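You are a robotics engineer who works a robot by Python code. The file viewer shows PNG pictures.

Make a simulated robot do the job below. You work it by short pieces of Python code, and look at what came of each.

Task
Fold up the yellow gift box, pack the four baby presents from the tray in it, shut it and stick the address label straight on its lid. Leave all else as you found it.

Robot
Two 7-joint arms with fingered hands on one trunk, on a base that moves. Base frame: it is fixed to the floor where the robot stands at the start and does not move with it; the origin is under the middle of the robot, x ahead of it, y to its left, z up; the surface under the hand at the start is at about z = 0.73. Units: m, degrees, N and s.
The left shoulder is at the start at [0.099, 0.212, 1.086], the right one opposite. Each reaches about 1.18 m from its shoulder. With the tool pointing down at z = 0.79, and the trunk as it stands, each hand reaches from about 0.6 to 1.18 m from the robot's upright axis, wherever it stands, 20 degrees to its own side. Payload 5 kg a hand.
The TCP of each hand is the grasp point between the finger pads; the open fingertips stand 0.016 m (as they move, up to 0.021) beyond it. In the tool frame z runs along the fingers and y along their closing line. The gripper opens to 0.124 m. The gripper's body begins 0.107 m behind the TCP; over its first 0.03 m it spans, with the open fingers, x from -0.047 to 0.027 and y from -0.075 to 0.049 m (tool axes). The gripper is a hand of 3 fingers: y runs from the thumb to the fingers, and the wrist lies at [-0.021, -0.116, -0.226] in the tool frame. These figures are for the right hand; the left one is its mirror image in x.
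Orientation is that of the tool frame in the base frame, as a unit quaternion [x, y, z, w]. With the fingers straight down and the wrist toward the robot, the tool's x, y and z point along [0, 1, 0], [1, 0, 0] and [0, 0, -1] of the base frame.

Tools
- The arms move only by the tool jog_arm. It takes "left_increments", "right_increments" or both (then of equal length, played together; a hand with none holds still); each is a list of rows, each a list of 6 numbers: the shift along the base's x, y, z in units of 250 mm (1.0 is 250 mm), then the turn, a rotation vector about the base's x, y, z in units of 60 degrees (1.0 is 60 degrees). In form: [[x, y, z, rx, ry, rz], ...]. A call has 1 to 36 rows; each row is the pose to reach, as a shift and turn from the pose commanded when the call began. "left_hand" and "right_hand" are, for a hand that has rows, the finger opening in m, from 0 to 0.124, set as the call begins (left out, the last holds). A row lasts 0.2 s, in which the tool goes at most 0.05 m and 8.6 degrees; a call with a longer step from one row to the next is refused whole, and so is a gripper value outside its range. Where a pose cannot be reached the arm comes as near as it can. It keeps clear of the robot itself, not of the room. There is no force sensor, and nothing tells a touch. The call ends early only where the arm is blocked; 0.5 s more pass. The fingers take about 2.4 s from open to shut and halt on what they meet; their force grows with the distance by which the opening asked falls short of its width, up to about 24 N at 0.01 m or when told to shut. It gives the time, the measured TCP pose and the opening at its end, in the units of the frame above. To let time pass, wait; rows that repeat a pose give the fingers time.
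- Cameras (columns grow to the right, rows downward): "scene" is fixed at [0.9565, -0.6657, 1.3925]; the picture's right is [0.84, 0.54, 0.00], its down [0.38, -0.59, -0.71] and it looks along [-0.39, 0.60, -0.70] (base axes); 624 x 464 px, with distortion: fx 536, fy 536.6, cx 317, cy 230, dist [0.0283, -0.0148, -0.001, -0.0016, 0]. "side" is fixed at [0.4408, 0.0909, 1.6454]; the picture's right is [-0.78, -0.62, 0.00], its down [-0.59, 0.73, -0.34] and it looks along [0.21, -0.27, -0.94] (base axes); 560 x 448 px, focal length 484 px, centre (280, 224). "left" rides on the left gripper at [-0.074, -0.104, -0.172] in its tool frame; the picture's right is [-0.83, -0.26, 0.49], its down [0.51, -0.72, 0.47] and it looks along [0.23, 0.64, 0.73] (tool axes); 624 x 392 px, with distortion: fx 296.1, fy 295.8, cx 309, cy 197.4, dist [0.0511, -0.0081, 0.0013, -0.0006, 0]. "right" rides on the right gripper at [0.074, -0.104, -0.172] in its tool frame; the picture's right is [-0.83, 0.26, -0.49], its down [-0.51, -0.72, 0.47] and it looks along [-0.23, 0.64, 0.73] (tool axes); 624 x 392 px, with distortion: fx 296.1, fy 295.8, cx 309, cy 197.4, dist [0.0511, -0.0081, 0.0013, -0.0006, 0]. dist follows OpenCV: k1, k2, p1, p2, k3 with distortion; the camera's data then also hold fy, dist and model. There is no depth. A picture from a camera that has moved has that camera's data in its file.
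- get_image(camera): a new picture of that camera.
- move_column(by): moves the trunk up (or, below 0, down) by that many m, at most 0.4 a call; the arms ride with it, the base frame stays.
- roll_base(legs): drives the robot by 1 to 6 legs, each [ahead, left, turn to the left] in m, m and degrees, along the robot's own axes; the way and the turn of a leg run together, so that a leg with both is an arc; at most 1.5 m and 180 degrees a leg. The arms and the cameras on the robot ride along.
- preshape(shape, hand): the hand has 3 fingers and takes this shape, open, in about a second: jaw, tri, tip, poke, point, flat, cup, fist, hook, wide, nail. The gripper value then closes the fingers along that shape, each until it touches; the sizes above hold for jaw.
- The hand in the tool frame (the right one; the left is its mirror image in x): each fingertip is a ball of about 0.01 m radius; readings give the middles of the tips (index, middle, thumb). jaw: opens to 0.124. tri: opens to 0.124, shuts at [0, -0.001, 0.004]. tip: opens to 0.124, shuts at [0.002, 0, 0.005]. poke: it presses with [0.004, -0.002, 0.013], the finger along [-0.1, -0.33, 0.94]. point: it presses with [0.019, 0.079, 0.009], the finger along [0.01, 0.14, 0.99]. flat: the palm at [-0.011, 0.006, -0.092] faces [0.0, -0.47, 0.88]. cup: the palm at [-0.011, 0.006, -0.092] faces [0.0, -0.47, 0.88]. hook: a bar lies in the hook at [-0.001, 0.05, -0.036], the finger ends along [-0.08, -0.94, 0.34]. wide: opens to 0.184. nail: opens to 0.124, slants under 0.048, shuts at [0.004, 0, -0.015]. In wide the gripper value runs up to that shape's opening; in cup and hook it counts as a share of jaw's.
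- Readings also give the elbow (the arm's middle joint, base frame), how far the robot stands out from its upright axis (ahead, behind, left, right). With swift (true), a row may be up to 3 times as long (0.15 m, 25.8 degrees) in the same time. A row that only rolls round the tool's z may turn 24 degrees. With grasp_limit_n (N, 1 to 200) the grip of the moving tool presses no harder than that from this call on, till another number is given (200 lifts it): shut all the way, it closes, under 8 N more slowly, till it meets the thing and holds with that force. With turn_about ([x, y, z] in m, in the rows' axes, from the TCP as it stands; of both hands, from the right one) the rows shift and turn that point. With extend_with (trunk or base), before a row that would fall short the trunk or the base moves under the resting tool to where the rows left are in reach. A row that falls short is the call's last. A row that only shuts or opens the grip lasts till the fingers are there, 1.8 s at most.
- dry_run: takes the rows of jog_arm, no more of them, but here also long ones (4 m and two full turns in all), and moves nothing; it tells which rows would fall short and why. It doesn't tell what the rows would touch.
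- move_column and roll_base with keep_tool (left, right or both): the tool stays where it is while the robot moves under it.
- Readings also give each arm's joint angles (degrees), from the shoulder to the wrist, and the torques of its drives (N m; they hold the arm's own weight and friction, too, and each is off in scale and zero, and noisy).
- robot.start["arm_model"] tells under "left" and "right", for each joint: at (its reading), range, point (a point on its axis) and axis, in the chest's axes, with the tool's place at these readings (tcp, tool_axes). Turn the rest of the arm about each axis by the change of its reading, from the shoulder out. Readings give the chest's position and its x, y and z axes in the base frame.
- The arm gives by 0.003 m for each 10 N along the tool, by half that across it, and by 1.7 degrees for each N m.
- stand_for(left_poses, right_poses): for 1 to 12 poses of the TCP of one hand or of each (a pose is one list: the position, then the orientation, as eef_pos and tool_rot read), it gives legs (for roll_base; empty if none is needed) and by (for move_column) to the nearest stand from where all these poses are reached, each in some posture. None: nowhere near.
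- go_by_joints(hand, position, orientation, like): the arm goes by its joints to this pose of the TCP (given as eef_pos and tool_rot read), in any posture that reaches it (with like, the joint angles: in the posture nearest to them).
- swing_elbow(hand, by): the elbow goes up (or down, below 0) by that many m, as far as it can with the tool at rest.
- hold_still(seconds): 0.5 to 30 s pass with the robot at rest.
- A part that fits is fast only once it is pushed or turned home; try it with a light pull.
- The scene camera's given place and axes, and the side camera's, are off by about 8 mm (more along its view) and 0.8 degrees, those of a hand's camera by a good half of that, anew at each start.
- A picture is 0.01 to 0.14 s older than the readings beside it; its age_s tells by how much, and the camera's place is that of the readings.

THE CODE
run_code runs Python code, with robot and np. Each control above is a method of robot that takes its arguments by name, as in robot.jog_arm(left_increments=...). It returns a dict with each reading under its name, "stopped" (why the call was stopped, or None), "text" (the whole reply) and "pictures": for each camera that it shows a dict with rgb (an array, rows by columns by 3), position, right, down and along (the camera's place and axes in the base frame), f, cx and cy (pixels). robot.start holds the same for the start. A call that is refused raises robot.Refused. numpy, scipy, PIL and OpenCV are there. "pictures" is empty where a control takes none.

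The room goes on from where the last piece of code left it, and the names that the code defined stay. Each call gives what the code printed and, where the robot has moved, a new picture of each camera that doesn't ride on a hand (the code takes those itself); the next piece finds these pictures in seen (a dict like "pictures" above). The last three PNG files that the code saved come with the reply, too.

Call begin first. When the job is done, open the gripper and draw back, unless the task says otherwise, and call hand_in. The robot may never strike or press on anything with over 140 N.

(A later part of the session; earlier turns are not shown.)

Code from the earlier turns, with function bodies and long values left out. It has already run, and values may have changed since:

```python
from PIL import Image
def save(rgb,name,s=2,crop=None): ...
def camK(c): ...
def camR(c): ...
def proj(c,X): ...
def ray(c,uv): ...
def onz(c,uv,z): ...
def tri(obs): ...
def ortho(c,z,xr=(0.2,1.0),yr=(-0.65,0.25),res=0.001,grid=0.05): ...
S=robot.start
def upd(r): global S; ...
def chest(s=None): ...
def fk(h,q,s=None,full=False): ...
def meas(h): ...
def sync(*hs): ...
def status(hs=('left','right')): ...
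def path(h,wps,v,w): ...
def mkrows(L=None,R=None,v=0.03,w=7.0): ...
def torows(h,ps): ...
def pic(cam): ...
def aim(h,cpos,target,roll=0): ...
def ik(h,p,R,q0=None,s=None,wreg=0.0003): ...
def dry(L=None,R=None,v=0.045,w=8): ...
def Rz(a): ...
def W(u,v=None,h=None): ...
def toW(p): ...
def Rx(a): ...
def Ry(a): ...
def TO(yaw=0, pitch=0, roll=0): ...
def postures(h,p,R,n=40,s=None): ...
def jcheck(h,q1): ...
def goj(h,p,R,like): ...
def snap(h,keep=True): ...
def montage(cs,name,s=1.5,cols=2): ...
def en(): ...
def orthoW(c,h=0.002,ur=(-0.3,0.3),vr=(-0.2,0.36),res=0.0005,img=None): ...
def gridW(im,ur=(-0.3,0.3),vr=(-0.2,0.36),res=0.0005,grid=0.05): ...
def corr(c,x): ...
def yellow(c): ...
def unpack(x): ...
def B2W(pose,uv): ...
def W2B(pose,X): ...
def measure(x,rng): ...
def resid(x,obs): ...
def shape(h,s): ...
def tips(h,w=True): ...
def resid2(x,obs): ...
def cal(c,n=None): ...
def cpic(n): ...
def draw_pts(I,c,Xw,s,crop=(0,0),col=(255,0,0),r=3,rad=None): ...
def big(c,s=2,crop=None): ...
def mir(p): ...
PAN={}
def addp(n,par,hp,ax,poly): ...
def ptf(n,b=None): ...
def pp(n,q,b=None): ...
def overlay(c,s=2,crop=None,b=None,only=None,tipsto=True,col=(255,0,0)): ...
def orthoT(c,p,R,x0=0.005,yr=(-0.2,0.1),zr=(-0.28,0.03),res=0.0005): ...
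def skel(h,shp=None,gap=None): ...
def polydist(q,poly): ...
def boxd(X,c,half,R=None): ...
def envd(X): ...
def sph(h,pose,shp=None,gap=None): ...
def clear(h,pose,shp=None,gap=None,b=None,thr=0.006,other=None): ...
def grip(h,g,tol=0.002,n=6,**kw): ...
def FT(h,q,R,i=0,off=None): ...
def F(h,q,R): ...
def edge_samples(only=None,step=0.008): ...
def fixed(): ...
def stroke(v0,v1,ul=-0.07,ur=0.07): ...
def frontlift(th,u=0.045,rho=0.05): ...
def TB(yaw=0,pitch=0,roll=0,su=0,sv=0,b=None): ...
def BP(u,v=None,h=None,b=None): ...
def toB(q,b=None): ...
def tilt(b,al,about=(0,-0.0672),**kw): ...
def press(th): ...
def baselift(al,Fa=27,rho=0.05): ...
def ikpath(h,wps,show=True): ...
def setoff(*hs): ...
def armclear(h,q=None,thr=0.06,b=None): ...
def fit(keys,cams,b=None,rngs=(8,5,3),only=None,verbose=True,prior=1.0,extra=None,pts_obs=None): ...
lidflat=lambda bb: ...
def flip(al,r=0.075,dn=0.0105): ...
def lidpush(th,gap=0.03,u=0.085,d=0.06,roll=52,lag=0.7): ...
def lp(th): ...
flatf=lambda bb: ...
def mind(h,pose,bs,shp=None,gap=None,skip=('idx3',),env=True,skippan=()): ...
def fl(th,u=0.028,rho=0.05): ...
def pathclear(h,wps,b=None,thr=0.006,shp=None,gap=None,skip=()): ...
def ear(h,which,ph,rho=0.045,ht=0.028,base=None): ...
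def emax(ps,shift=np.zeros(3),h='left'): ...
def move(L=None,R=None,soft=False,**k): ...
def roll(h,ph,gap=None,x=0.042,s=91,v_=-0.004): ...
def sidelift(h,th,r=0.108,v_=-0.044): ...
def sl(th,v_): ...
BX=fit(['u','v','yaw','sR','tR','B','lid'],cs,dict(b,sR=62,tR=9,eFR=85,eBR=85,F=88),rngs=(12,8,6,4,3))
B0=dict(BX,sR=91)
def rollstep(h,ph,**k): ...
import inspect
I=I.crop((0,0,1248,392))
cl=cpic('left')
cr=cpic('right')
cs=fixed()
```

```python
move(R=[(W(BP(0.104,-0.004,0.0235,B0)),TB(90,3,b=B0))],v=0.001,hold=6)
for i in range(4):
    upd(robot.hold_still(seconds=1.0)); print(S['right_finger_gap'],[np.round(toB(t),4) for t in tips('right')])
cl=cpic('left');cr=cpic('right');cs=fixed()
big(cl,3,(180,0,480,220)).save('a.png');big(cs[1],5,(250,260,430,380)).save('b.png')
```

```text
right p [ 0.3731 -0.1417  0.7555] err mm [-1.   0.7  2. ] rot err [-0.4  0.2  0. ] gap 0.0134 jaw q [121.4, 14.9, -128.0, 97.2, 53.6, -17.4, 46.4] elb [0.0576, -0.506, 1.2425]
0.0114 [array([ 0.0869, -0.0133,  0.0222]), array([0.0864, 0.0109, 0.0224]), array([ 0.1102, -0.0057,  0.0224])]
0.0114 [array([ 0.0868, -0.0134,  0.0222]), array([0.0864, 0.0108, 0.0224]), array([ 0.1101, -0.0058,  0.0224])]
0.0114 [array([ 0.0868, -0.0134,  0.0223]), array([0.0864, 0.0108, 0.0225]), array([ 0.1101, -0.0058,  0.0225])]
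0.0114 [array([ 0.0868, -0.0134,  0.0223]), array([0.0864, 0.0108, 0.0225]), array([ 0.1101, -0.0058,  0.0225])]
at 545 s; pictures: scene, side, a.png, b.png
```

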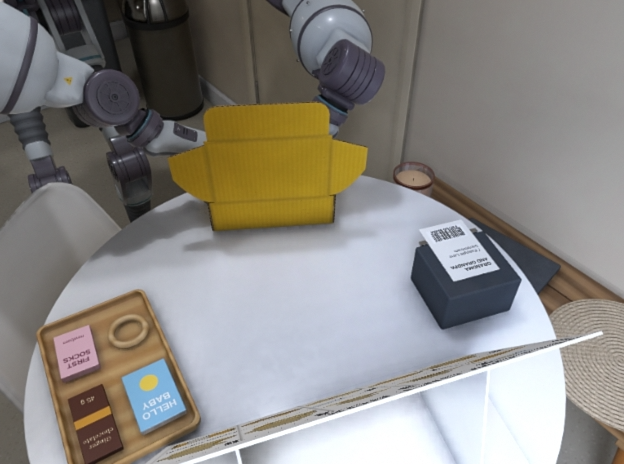

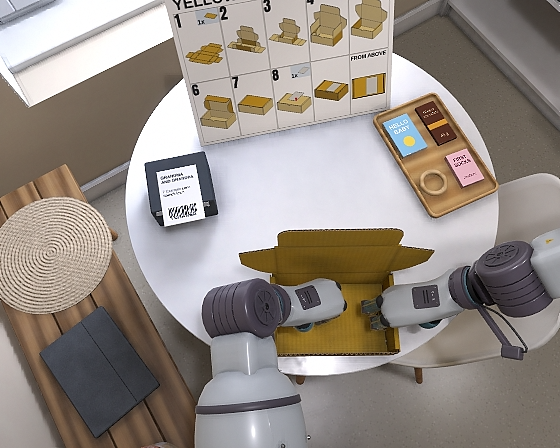

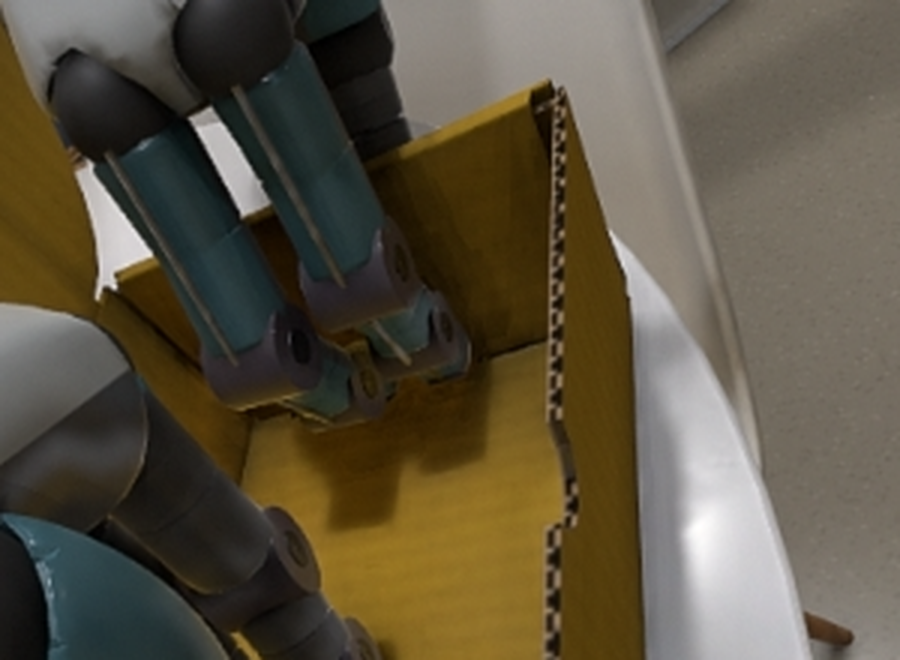

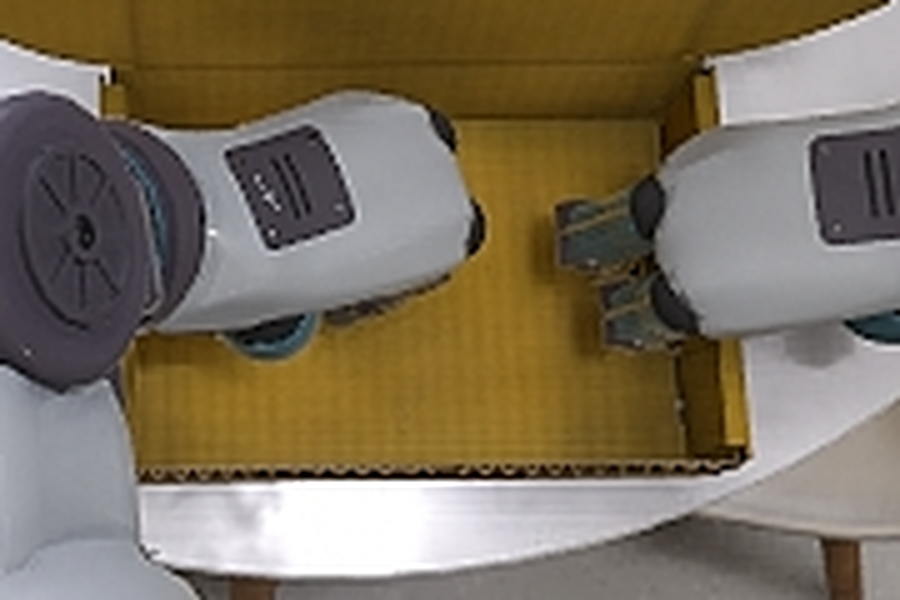

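```python
move(R=[(W(BP(0.105,-0.004,0.0235,B0)),TB(90,0,b=B0))],v=0.001,w=0.7,hold=6)
print(S['right_finger_gap'])
move(R=[(W(BP(0.104,-0.004,0.021,B0)),TB(90,-2,b=B0))],v=0.001,w=0.7,hold=6)
for i in range(4):
    upd(robot.hold_still(seconds=1.2)); print(S['right_finger_gap'],[np.round(toB(t),4) for t in tips('right')])
cl=cpic('left');cr=cpic('right');cs=fixed()
big(cl,3,(180,0,480,220)).save('a.png');big(cs[1],5,(250,260,430,380)).save('b.png')
```

```text
right p [ 0.373 -0.143  0.755] err mm [-0.4  0.1  1.5] rot err [0.3 0.  0.1] gap 0.0107 jaw q [123.2, 12.8, -130.1, 96.1, 60.6, -17.0, 42.3] elb [0.0693, -0.4929, 1.2557]
0.0107
right p [ 0.3722 -0.1415  0.7525] err mm [-1.9  0.9  1.5] rot err [-0.1  0.2  0. ] gap 0.0098 jaw q [121.4, 13.2, -127.3, 95.2, 66.9, -21.1, 34.8] elb [0.0656, -0.4926, 1.2424]
0.0098 [array([ 0.0898, -0.0151,  0.0176]), array([0.0877, 0.01  , 0.0183]), array([ 0.1126, -0.0061,  0.0201])]
0.0098 [array([ 0.0898, -0.0151,  0.0176]), array([0.0877, 0.01  , 0.0183]), array([ 0.1126, -0.0061,  0.0201])]
0.0098 [array([ 0.0898, -0.0151,  0.0175]), array([0.0877, 0.01  , 0.0182]), array([ 0.1126, -0.0061,  0.02  ])]
0.0099 [array([ 0.0898, -0.0151,  0.0176]), array([0.0893, 0.0092, 0.0176]), array([ 0.1126, -0.0061,  0.0201])]
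at 554 s; pictures: scene, side, a.png, b.png
```

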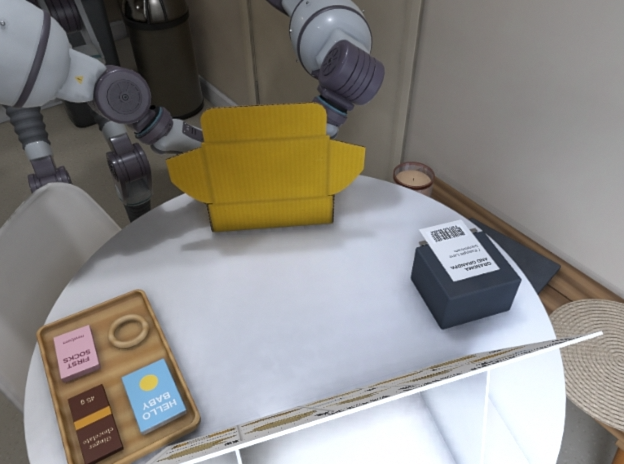

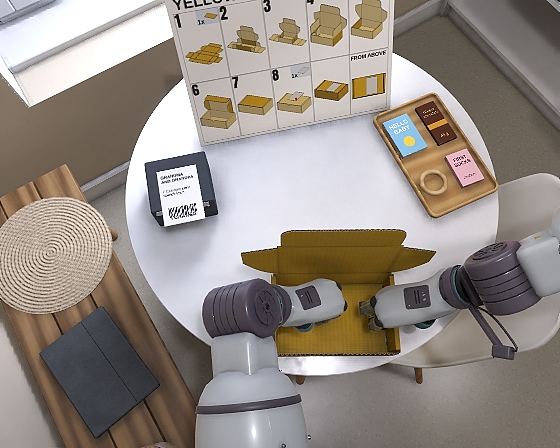

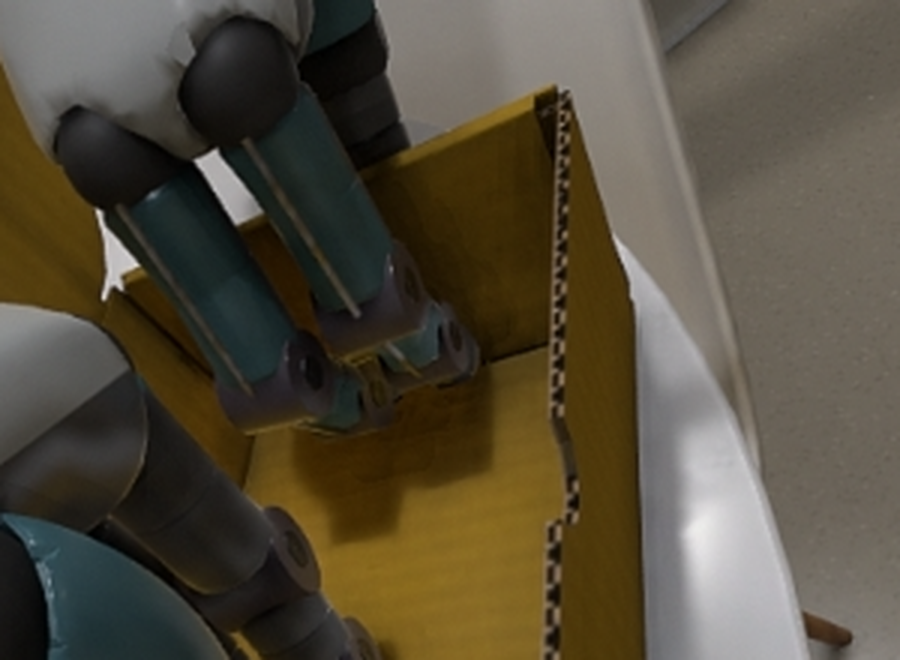

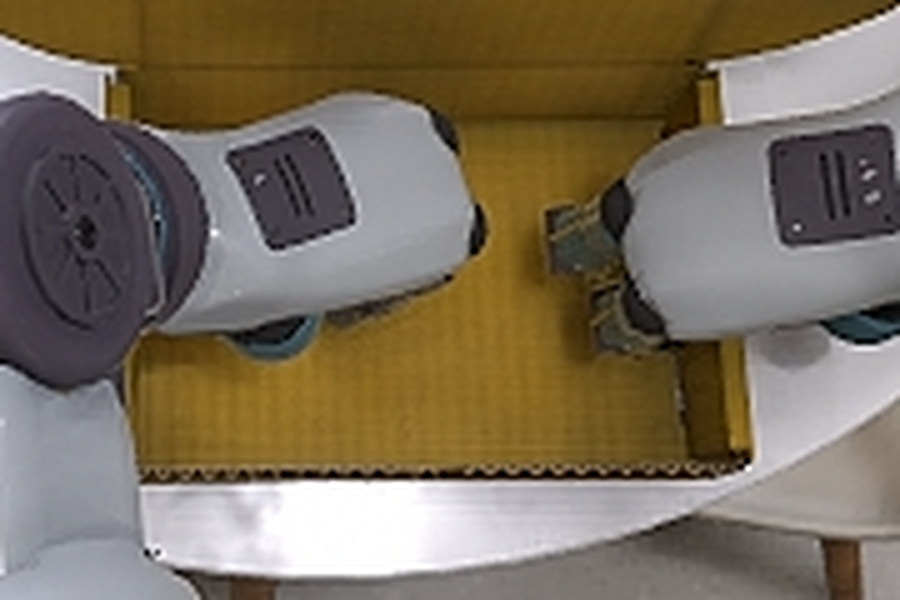

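```python
upd(robot.hold_still(seconds=2))
grip('right',0.04)
upd(robot.hold_still(seconds=2))
cl=cpic('left');cr=cpic('right');cs=fixed()
big(cl,3,(180,0,480,220)).save('a.png');big(cs[1],5,(250,260,430,380)).save('b.png');big(cr,2).save('c.png')
```

```text
right gap 0.0407 [[0.009, 0.0304, 0.0045], [-0.015, 0.0303, 0.0052], [0.0003, -0.0315, 0.0036]]
at 560 s; pictures: scene, side, a.png, b.png, c.png
```

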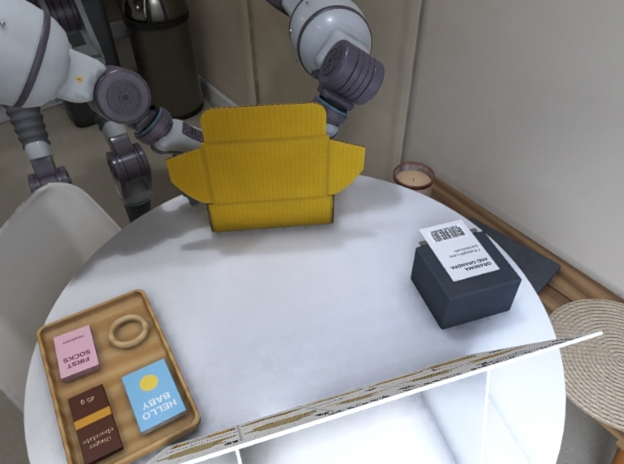

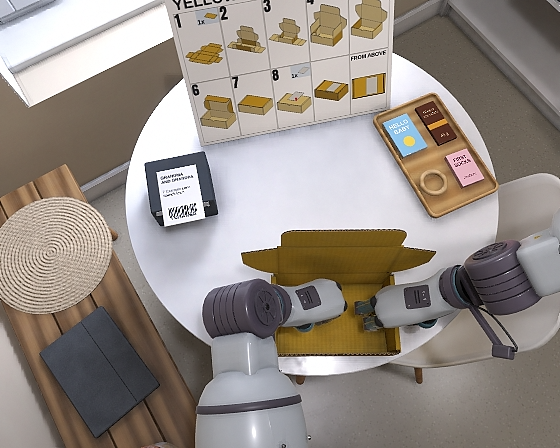

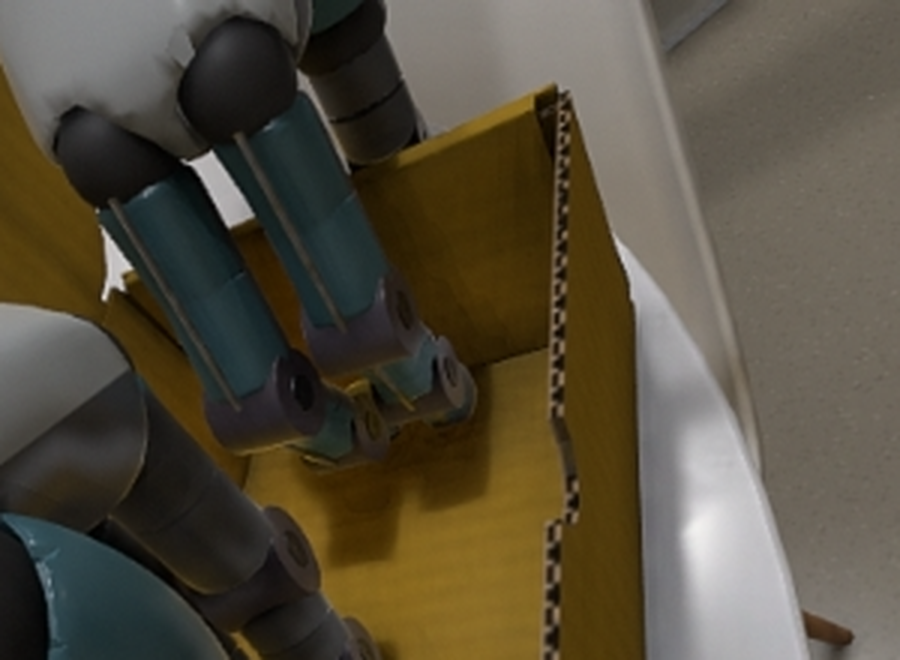

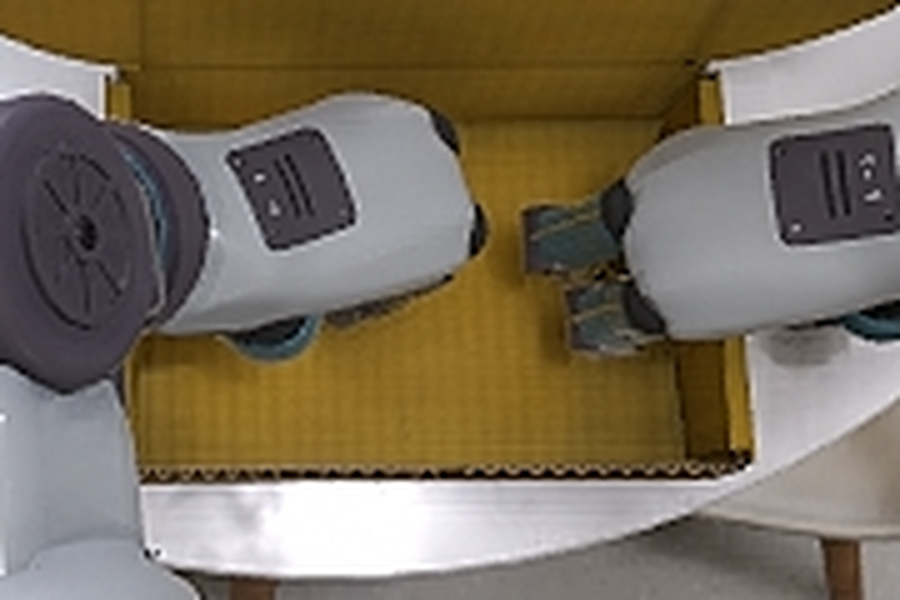

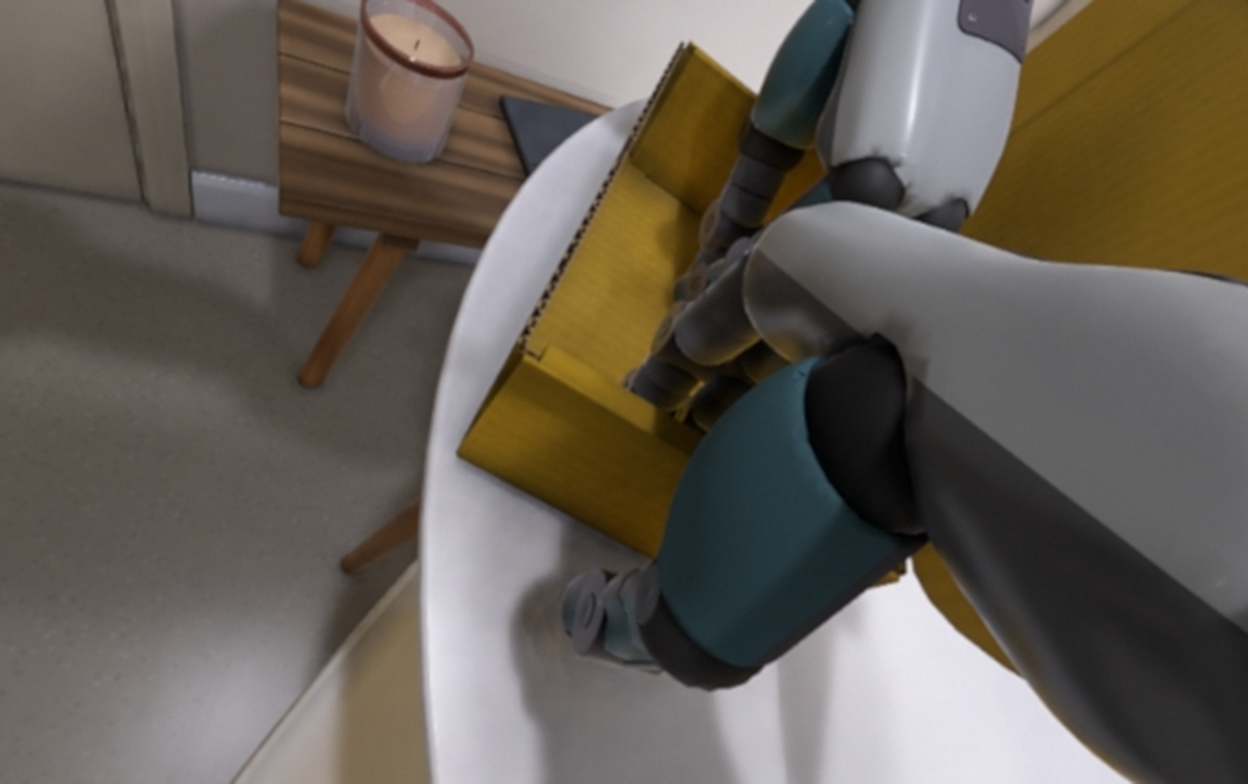

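```python
BX.update(sR=90,tR=90,iR=90,eFR=90,eBR=90)
move(L=[(W(BP(-0.038,-0.003,0.03)),TB(-65,0))],v=0.006,quiet=True)
move(L=[(W(BP(-0.04,-0.02,0.12)),TB(-65,0)),(W(BP(-0.10,-0.13,0.17)),TB(-40,10))],v=0.02)
cs=fixed()
BX=fit(['u','v','yaw','F','B','lid'],cs,BX)
overlay(cs[1],4,(200,200,460,390)).save('a.png');overlay(cs[0],4,(140,80,400,260)).save('b.png')
for n in PAN: print(n,{k:(np.round(v,4).tolist() if isinstance(v,np.ndarray) else v) for k,v in PAN[n].items()} if n in('lid','wR','tuck','B','iR','tR','sR') else '')
```

```text
left p [0.4523 0.0823 0.9016] err mm [ 0.1 -2.   1.6] rot err [-0.1  0.2  0.2] gap 0.0001 jaw q [44.4, 67.1, -14.9, 103.6, 104.6, -65.7, -51.2] elb [0.1389, 0.5206, 1.0539]
{'u': -0.0333, 'v': -0.0819, 'yaw': -12.2, 'F': 88.0, 'B': 87.6, 'lid': -1.2} [164, 142] med 0.47
base 
F 
B {'par': 'base', 'hp': [0.0, 0.0672, 0.0], 'ax': [1.0, 0.0, 0.0], 'poly': [[-0.1055, 0.0672, 0.0], [0.1055, 0.0672, 0.0], [0.1055, 0.1365, 0.0], [-0.1055, 0.1365, 0.0]]}
lid {'par': 'B', 'hp': [0.0, 0.1365, 0.0], 'ax': [1.0, 0.0, 0.0], 'poly': [[-0.0975, 0.1365, 0.0], [0.0975, 0.1365, 0.0], [0.0975, 0.2665, 0.0], [-0.0975, 0.2665, 0.0]]}
tuck {'par': 'lid', 'hp': [0.0, 0.2665, 0.0], 'ax': [1.0, 0.0, 0.0], 'poly': [[-0.0925, 0.2665, 0.0], [0.0925, 0.2665, 0.0], [0.0925, 0.308, 0.0], [0.086, 0.322, 0.0], [0.072, 0.328, 0.0], [-0.072, 0.328, 0.0], [-0.086, 0.322, 0.0], [-0.0925, 0.308, 0.0]]}
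eBR 
eFR 
wR {'par': 'lid', 'hp': [0.0965, 0.0, 0.0], 'ax': [0.0, -1.0, 0.0], 'poly': [[0.0965, 0.138, 0.0], [0.115, 0.144, 0.0], [0.13, 0.156, 0.0], [0.143, 0.173, 0.0], [0.1565, 0.193, 0.0], [0.1565, 0.238, 0.0], [0.0965, 0.259, 0.0]]}
sR {'par': 'base', 'hp': [0.109, 0.0, 0.0], 'ax': [0.0, -1.0, 0.0], 'poly': [[0.109, -0.068, 0.0], [0.178, -0.068, 0.0], [0.178, 0.068, 0.0], [0.109, 0.068, 0.0]]}
tR {'par': 'sR', 'hp': [0.178, 0.0, 0.0], 'ax': [0.0, -1.0, 0.0], 'poly': [[0.178, -0.064, 0.0], [0.1845, -0.064, 0.0], [0.1845, 0.064, 0.0], [0.178, 0.064, 0.0]]}
iR {'par': 'tR', 'hp': [0.1845, 0.0, 0.0], 'ax': [0.0, -1.0, 0.0], 'poly': [[0.1845, -0.064, 0.0], [0.2505, -0.061, 0.0], [0.2505, -0.047, 0.0], [0.2535, -0.046, 0.0], [0.2535, -0.025, 0.0], [0.2505, -0.024, 0.0], [0.2505, 0.024, 0.0], [0.2535, 0.025, 0.0], [0.2535, 0.046, 0.0], [0.2505, 0.047, 0.0], [0.2505, 0.061, 0.0], [0.1845, 0.064, 0.0]]}
eBL 
eFL 
wL 
sL 
tL 
iL
at 564 s; pictures: scene, side, a.png, b.png
```

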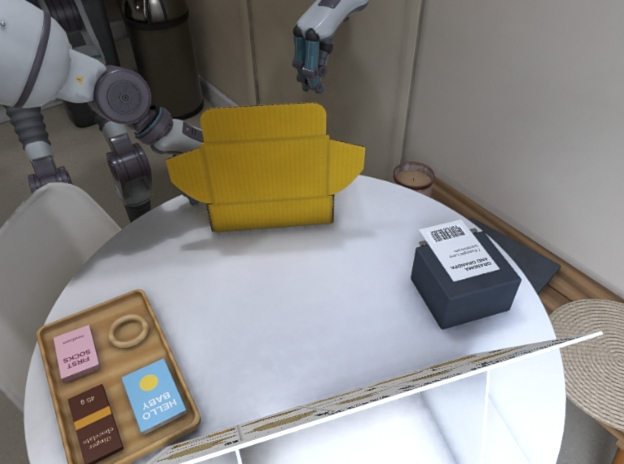

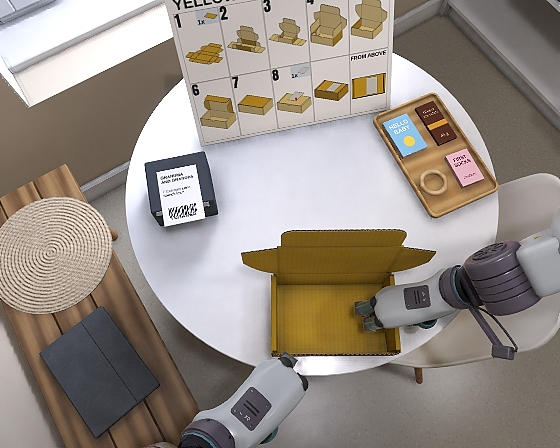

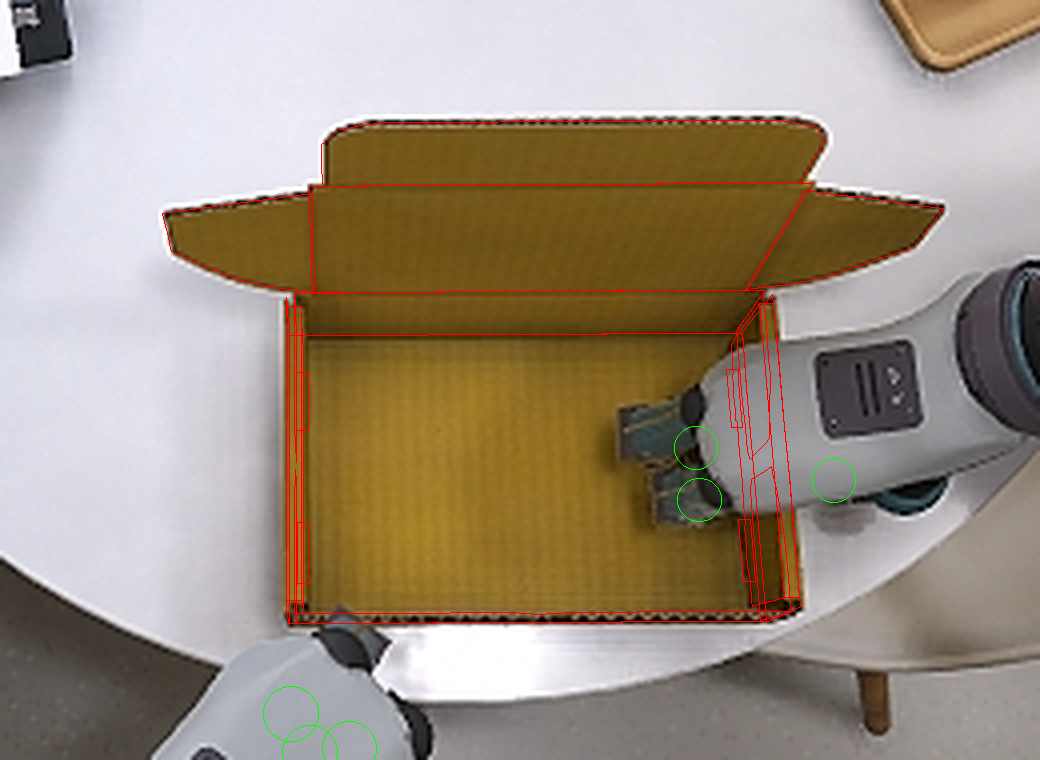

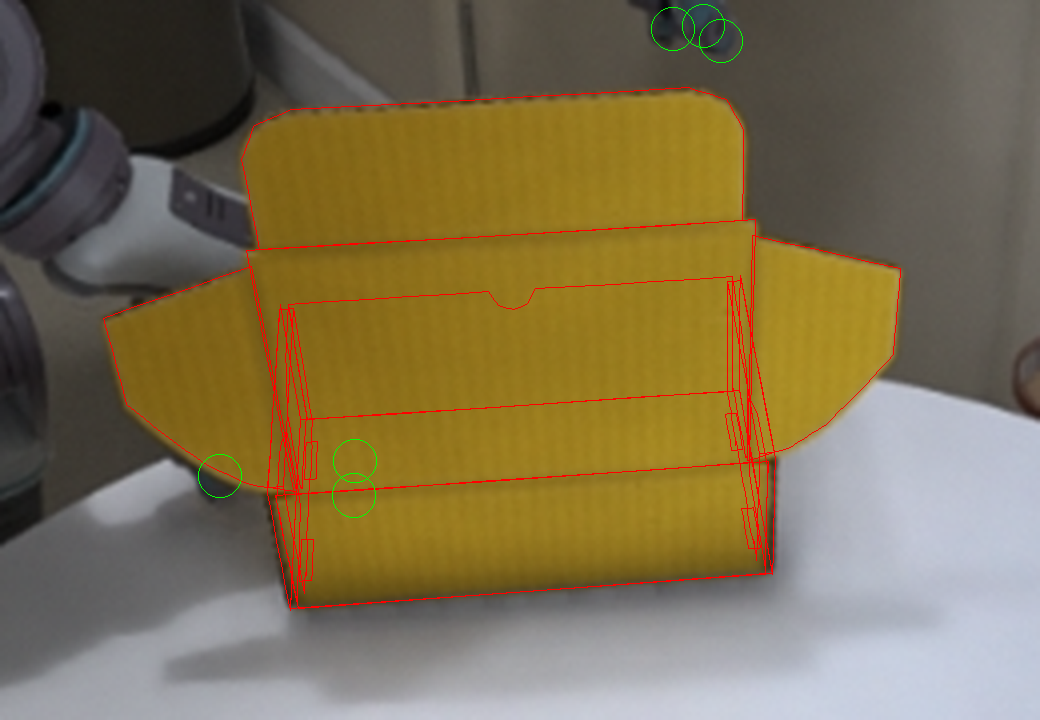

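```python
move(R=[(W(BP(0.1048,-0.004,0.028)),TB(90,0))],v=0.004,quiet=True)
grip('right',0.0,grasp_limit_n=15)
B1=dict(BX,u=-0.02,v=-0.025,yaw=4.0)
path=[]
for s in np.linspace(0,1,7)[1:]:
    b={k:BX[k]*(1-s)+B1[k]*s for k in BX}
    path.append((W(BP(0.1048,-0.004,0.0285,b)),TB(90,0,b=b)))
move(R=path,v=0.006,w=1.2,hold=2)
grip('right',0.04,grasp_limit_n=200)
cs=fixed()
BX=fit(['u','v','yaw','F','B','lid'],cs,B1,rngs=(12,8,5,3))
overlay(cs[1],4,(200,170,460,360)).save('a.png');overlay(cs[0],4,(140,90,400,280)).save('b.png')
```

```text
right gap 0.0027 [[0.0083, 0.0104, 0.0047], [-0.0159, 0.0095, 0.005], [-0.0001, -0.0148, 0.0044]]
Traceback (most recent call last):
  File "code91", line 8, in <module>
    move(R=path,v=0.006,w=1.2,hold=2)
    ~~~~^^^^^^^^^^^^^^^^^^^^^^^^^^^^^
  File "code64", line 6, in move
    ok=_move(L=L,R=R,**k)
  File "code6", line 42, in move
    poses=mkrows(L,R,v,w)
  File "code6", line 22, in mkrows
    segs={h:path(h,W[h],v,w) for h in W}
            ~~~~^^^^^^^^^^^^
TypeError: 'list' object is not callable
at 569 s; pictures: scene, side
```

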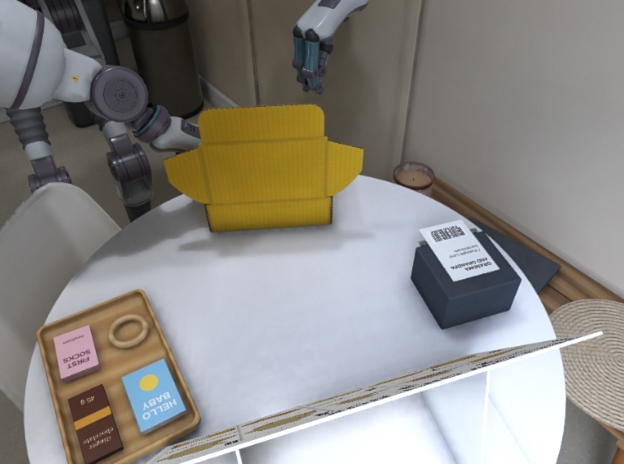

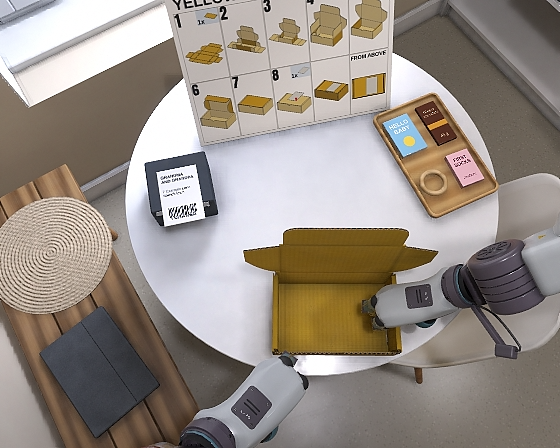

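```python
PTH=path
import linecache
src=''.join(linecache.getlines('code6'))
i0=src.index('def path(');i1=src.index('def mkrows')
exec(src[i0:i1])
move(R=PTH,v=0.006,w=1.2,hold=2)
grip('right',0.04,grasp_limit_n=200)
cs=fixed()
BX=fit(['u','v','yaw','F','B','lid'],cs,B1,rngs=(12,8,5,3))
overlay(cs[1],4,(200,170,460,360)).save('a.png');overlay(cs[0],4,(140,90,400,280)).save('b.png')
```

```text
right p [ 0.4335 -0.2046  0.759 ] err mm [-1.9  1.1  0.5] rot err [0.  0.1 0.1] gap 0.0032 jaw q [110.0, 18.6, -109.6, 78.8, 108.9, -33.6, -35.0] elb [0.037, -0.5264, 1.1604]
right gap 0.0376 [[0.0081, 0.0281, 0.0047], [-0.0154, 0.0304, 0.0051], [-0.0001, -0.0304, 0.0044]]
{'u': -0.0193, 'v': -0.0249, 'yaw': 3.3, 'F': 86.7, 'B': 86.5, 'lid': -0.0} [152, 171] med 0.36
at 575 s; pictures: scene, side, a.png, b.png
```

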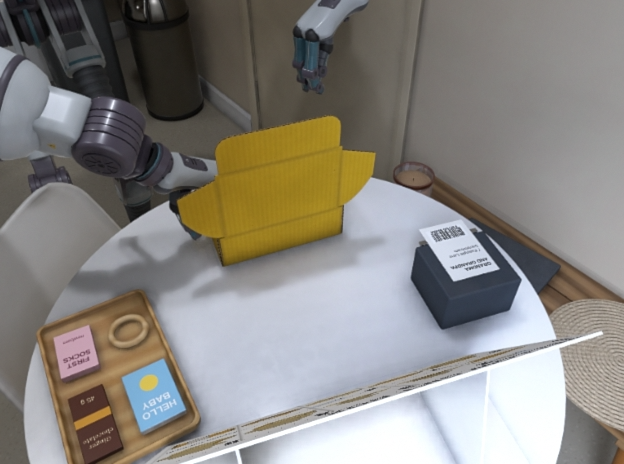

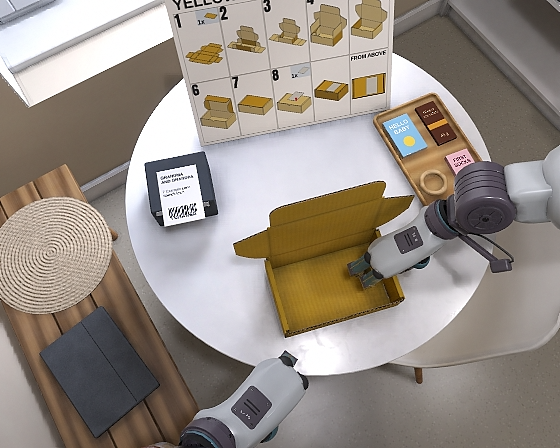

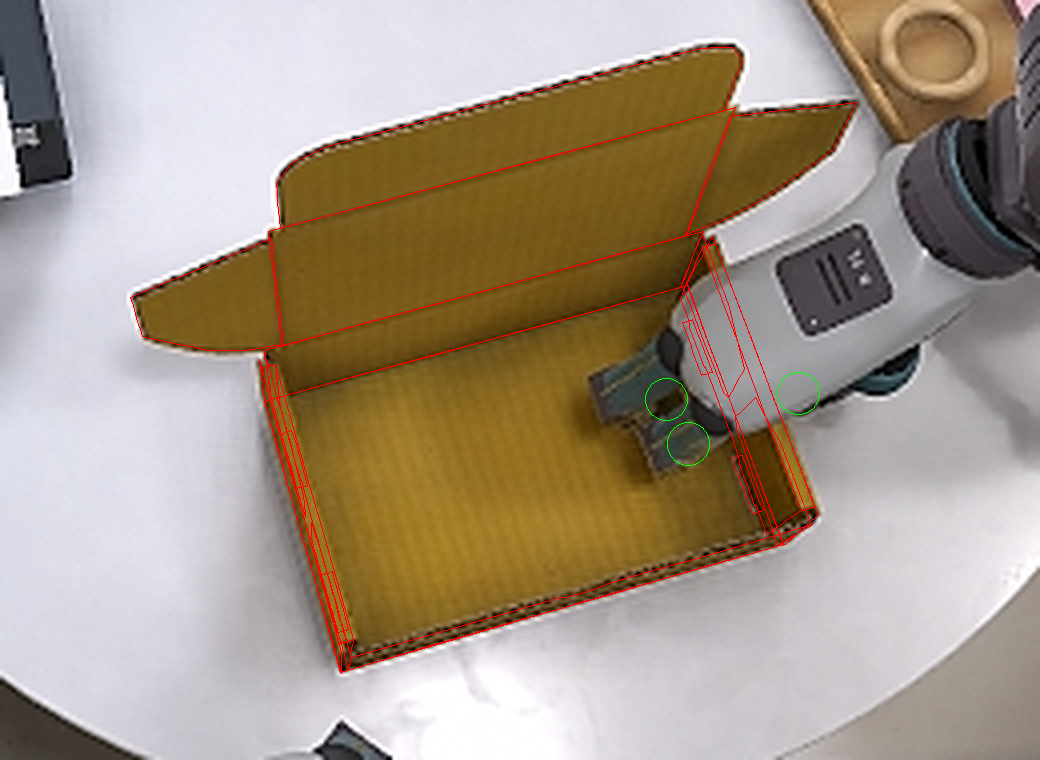

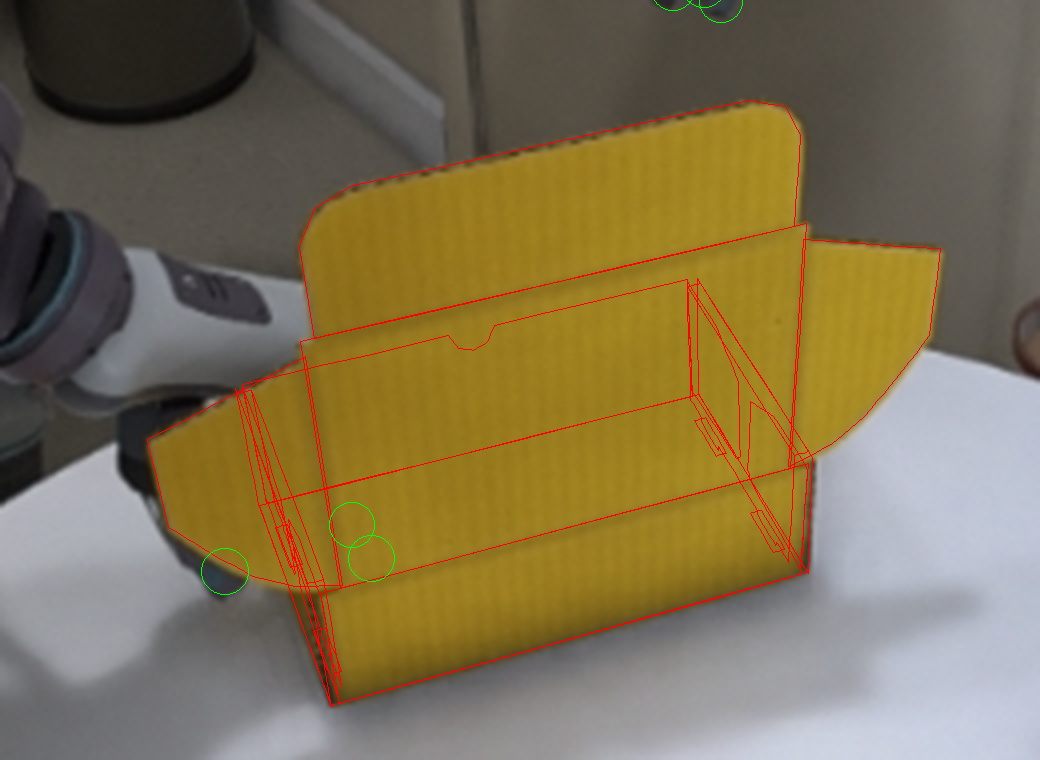

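```python
p1=(W(BP(0.1048,-0.01,0.11)),TB(90,0)); p2=(W(0.19,-0.08,0.17),TO(40,0))
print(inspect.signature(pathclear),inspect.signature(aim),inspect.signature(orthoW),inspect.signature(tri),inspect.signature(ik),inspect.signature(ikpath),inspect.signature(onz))
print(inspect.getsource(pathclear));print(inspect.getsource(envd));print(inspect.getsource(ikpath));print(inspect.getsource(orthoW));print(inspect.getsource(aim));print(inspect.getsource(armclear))
move(R=[p1],v=0.015,quiet=True)
move(R=[p2],v=0.025,w=6)
cs=fixed()
big(cs[0],5,(20,280,220,464)).save('a.png');big(cs[1],7,(365,85,505,225)).save('b.png')
```

```text
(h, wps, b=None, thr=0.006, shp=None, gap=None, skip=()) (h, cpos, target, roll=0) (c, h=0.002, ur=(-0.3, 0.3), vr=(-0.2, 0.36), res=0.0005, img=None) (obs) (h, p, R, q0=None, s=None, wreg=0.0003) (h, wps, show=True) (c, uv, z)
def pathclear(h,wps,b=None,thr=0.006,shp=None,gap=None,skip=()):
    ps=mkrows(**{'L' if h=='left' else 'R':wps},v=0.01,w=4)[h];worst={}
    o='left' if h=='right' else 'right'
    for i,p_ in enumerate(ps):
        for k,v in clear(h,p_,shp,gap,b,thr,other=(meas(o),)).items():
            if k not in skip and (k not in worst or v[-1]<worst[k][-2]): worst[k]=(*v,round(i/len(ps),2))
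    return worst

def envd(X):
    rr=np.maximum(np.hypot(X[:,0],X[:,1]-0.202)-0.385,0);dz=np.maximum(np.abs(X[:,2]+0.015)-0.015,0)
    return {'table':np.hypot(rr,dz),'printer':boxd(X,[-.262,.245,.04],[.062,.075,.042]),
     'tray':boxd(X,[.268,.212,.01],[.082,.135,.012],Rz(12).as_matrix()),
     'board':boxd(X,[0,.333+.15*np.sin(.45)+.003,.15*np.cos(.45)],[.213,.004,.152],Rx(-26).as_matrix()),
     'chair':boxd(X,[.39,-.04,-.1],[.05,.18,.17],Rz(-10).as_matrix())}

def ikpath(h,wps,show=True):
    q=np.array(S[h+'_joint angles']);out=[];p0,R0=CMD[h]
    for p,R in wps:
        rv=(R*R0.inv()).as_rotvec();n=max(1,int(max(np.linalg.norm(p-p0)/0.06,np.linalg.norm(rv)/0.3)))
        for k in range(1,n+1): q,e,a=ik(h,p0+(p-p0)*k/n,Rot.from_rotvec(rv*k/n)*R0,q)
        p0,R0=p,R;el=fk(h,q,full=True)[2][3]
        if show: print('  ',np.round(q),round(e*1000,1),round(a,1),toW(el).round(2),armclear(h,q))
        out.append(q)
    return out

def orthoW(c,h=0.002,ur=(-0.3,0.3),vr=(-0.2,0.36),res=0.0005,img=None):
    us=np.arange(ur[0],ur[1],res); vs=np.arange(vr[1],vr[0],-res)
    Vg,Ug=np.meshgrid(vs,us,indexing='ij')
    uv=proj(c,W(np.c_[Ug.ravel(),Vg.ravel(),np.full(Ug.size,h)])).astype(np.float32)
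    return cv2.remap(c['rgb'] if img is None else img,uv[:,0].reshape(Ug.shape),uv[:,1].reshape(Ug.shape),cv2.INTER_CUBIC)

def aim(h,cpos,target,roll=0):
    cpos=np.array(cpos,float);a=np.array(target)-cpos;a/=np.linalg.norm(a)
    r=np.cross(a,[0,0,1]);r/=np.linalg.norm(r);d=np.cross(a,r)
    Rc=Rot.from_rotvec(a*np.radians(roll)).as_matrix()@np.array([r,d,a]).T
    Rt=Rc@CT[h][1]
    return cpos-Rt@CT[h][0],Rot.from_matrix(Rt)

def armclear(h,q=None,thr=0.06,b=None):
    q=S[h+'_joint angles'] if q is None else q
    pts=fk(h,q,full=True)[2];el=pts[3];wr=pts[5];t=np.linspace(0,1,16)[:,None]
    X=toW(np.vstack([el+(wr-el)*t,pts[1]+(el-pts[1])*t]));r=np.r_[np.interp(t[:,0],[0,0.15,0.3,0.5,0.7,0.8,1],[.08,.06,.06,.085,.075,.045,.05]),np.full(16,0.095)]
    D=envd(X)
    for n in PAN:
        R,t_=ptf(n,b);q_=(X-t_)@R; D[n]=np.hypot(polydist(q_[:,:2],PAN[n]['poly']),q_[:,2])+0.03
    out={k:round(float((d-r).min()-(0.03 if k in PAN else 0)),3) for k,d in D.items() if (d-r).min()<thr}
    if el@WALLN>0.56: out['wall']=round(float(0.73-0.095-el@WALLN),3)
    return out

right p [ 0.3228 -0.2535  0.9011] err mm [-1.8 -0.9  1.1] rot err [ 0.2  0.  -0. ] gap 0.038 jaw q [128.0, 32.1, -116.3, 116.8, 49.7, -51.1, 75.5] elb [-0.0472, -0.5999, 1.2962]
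at 579 s; pictures: scene, side, a.png, b.png
```

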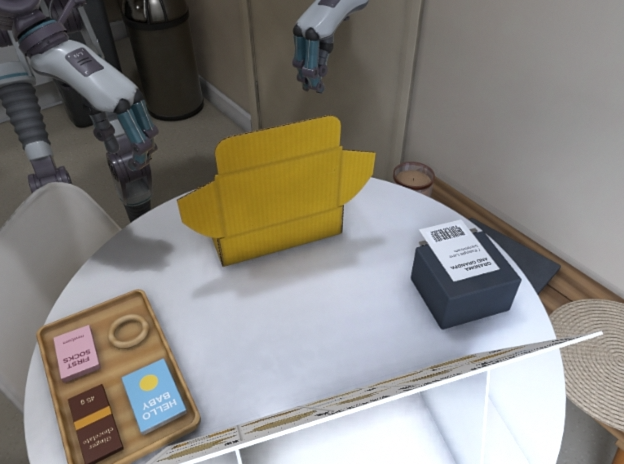

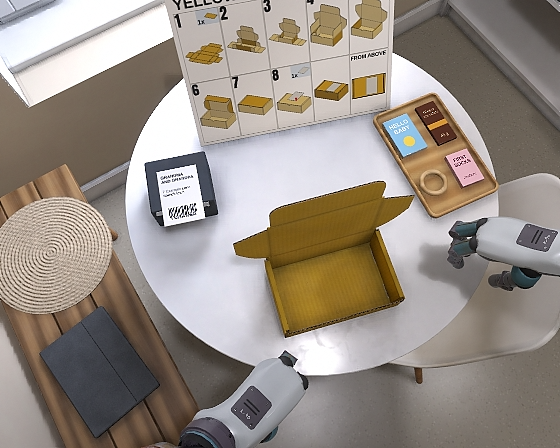

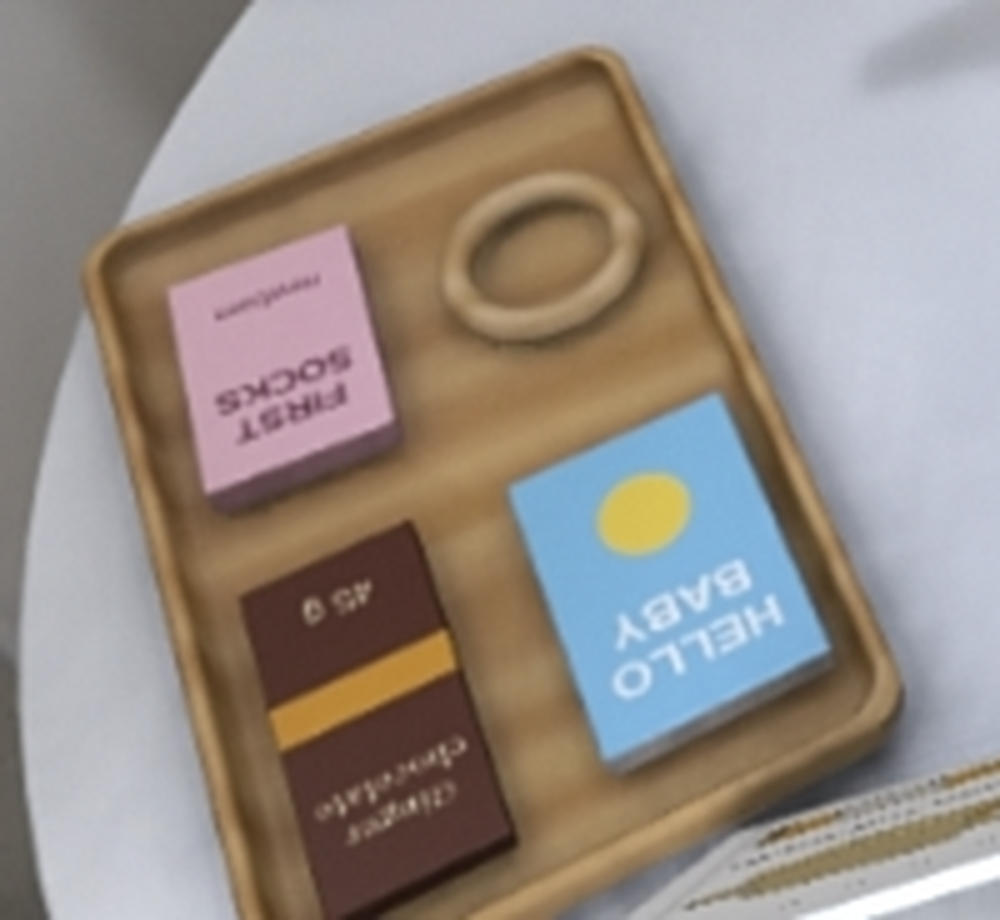

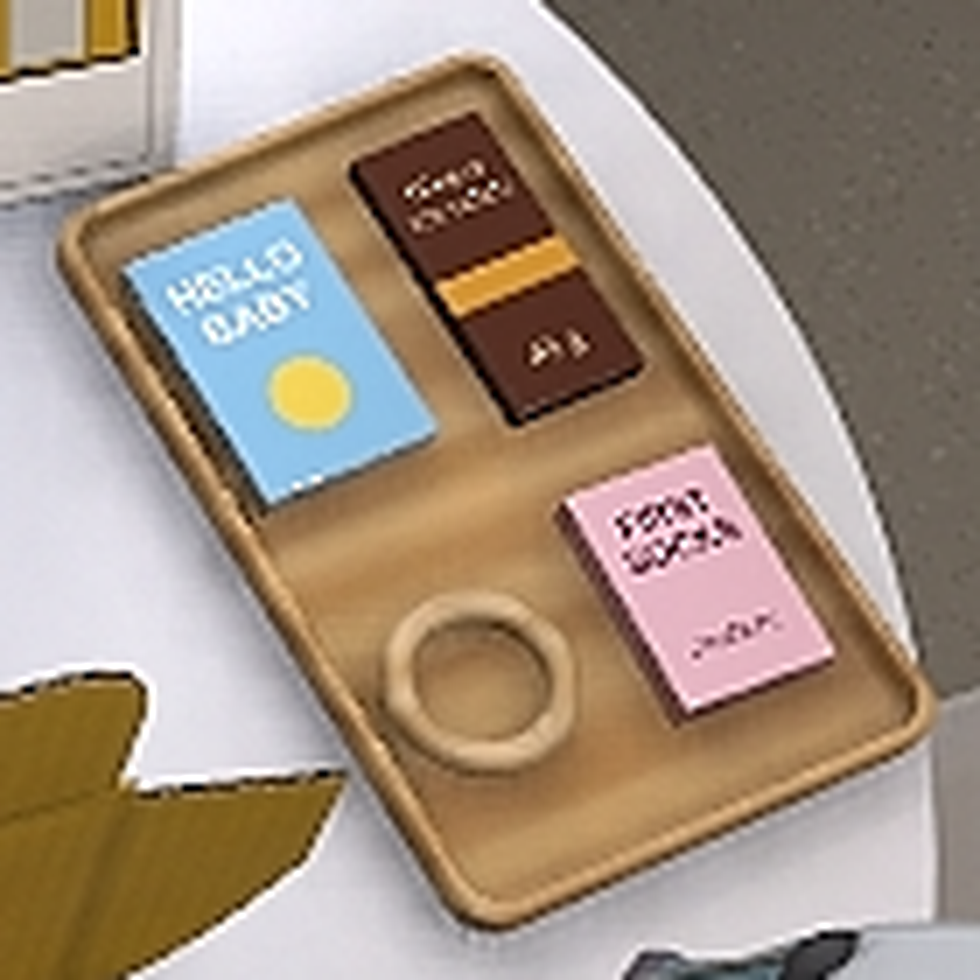

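```python
def px(p,o,s): return np.array(p)/s+np.array(o)-0.5
def T2(a,b):
    r=tri([(cs[0],px(a,(20,280),5)),(cs[1],px(b,(365,85),7))])
    X=r[0] if isinstance(r,tuple) else r
    return toW(X)
OBS={'book':[((720,396),(266,506)),((510,488),(438,432)),((608,758),(293,197)),((830,648),(122,266))],
'socks':[((345,226),(685,712)),((167,289),(835,655)),((208,495),(709,440)),((395,418),(561,497))],
'choc':[((412,520),(524,412)),((241,596),(643,366)),((335,915),(476,111)),((513,830),(358,160))],
'ring':[((542,254),(481,680))],
'tray':[((603,52),(492,920)),((92,255),(928,712)),((890,695),(66,240))]}
PR={}
for k,v in OBS.items():
    P=np.array([T2(a,b) for a,b in v]);print(k);print(P.round(4))
    if len(P)==4:
        w=(P[1]-P[0]+P[2]-P[3])/2;l=(P[3]-P[0]+P[2]-P[1])/2
        PR[k]=dict(c=P.mean(0),w=np.linalg.norm(w[:2]),l=np.linalg.norm(l[:2]),yaw=np.degrees(np.arctan2(-l[0],l[1])))
        print(PR[k],np.degrees(np.arctan2(w[1],w[0])))
# side heights
for k,(a,b) in {'book':((608,758),(618,776)),'socks':((208,495),(226,516)),'choc':((513,830),(517,846))}.items():
    pass
wp=[(W(0.24,0.06,0.13),TO(12,0))]
print(pathclear('right',wp));ikpath('right',wp)
```

```text
book
[[0.198  0.2092 0.0144]
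 [0.2555 0.2214 0.0157]
 [0.2368 0.3091 0.0175]
 [0.179  0.297  0.0171]]
{'c': array([0.2174, 0.2592, 0.0162]), 'w': np.float64(0.05889863238100154), 'l': np.float64(0.0897450362939384), 'yaw': np.float64(12.136593246658332)} 11.865937828315841
socks
[[0.296  0.1169 0.0166]
 [0.3448 0.1245 0.0173]
 [0.3325 0.1997 0.0186]
 [0.2834 0.191  0.0186]]
{'c': array([0.3141, 0.158 , 0.0177]), 'w': np.float64(0.04962327792140293), 'l': np.float64(0.07568759911258106), 'yaw': np.float64(9.459977003750504)} 9.460623755746438
choc
[[0.2822 0.2224 0.0154]
 [0.3249 0.2306 0.0135]
 [0.3028 0.3275 0.016 ]
 [0.2614 0.319  0.015 ]]
{'c': array([0.2928, 0.2749, 0.015 ]), 'w': np.float64(0.04291801032077314), 'l': np.float64(0.09908246019756402), 'yaw': np.float64(12.511202986411)} 11.23261337154652
ring
[[0.2429 0.1415 0.0119]]
tray
[[0.2201 0.0684 0.0128]
 [0.3666 0.1024 0.0141]
 [0.1665 0.3123 0.0126]]
{}
   [ 123.   30. -116.  100.   50.  -59.   88.] 0.0 0.0 [ 0.68 -0.15  0.53] {}
at 579 s; pictures: none, as the robot has not moved
```

```python
wp=[(W(0.33,0.06,0.12),TO(40,0))]
print(pathclear('right',wp));ikpath('right',wp)
move(R=wp,rg=0.09,v=0.025)
c1=cpic('right');big(c1,2).save('a.png')
wp=[(W(0.33,0.13,0.09),TO(60,10))]
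print(pathclear('right',wp));ikpath('right',wp)
move(R=wp,v=0.025)
c2=cpic('right');big(c2,2).save('b.png')
```

```text
{}
   [ 128.   42. -124.  102.   60.  -33.   52.] 0.0 0.0 [ 0.77 -0.19  0.55] {}
right p [ 0.3474 -0.4474  0.8512] err mm [-1.2  1.7  1.2] rot err [0.1 0.1 0.2] gap 0.091 jaw q [127.2, 42.3, -123.5, 102.2, 59.8, -33.1, 51.5] elb [-0.12, -0.6424, 1.2801]
{'chair': ('thb3', -3.2, 0.88)}
   [ 108.   45. -103.   86.   95.  -24.  -14.] 0.0 0.0 [ 0.79 -0.2   0.44] {}
right p [ 0.4027 -0.4907  0.8225] err mm [-1.   1.6  2.5] rot err [0.1 0.3 0.2] gap 0.091 jaw q [115.3, 43.7, -112.8, 86.1, 103.0, -19.4, -16.0] elb [-0.1272, -0.6511, 1.2068]
at 583 s; pictures: scene, side, a.png, b.png
```

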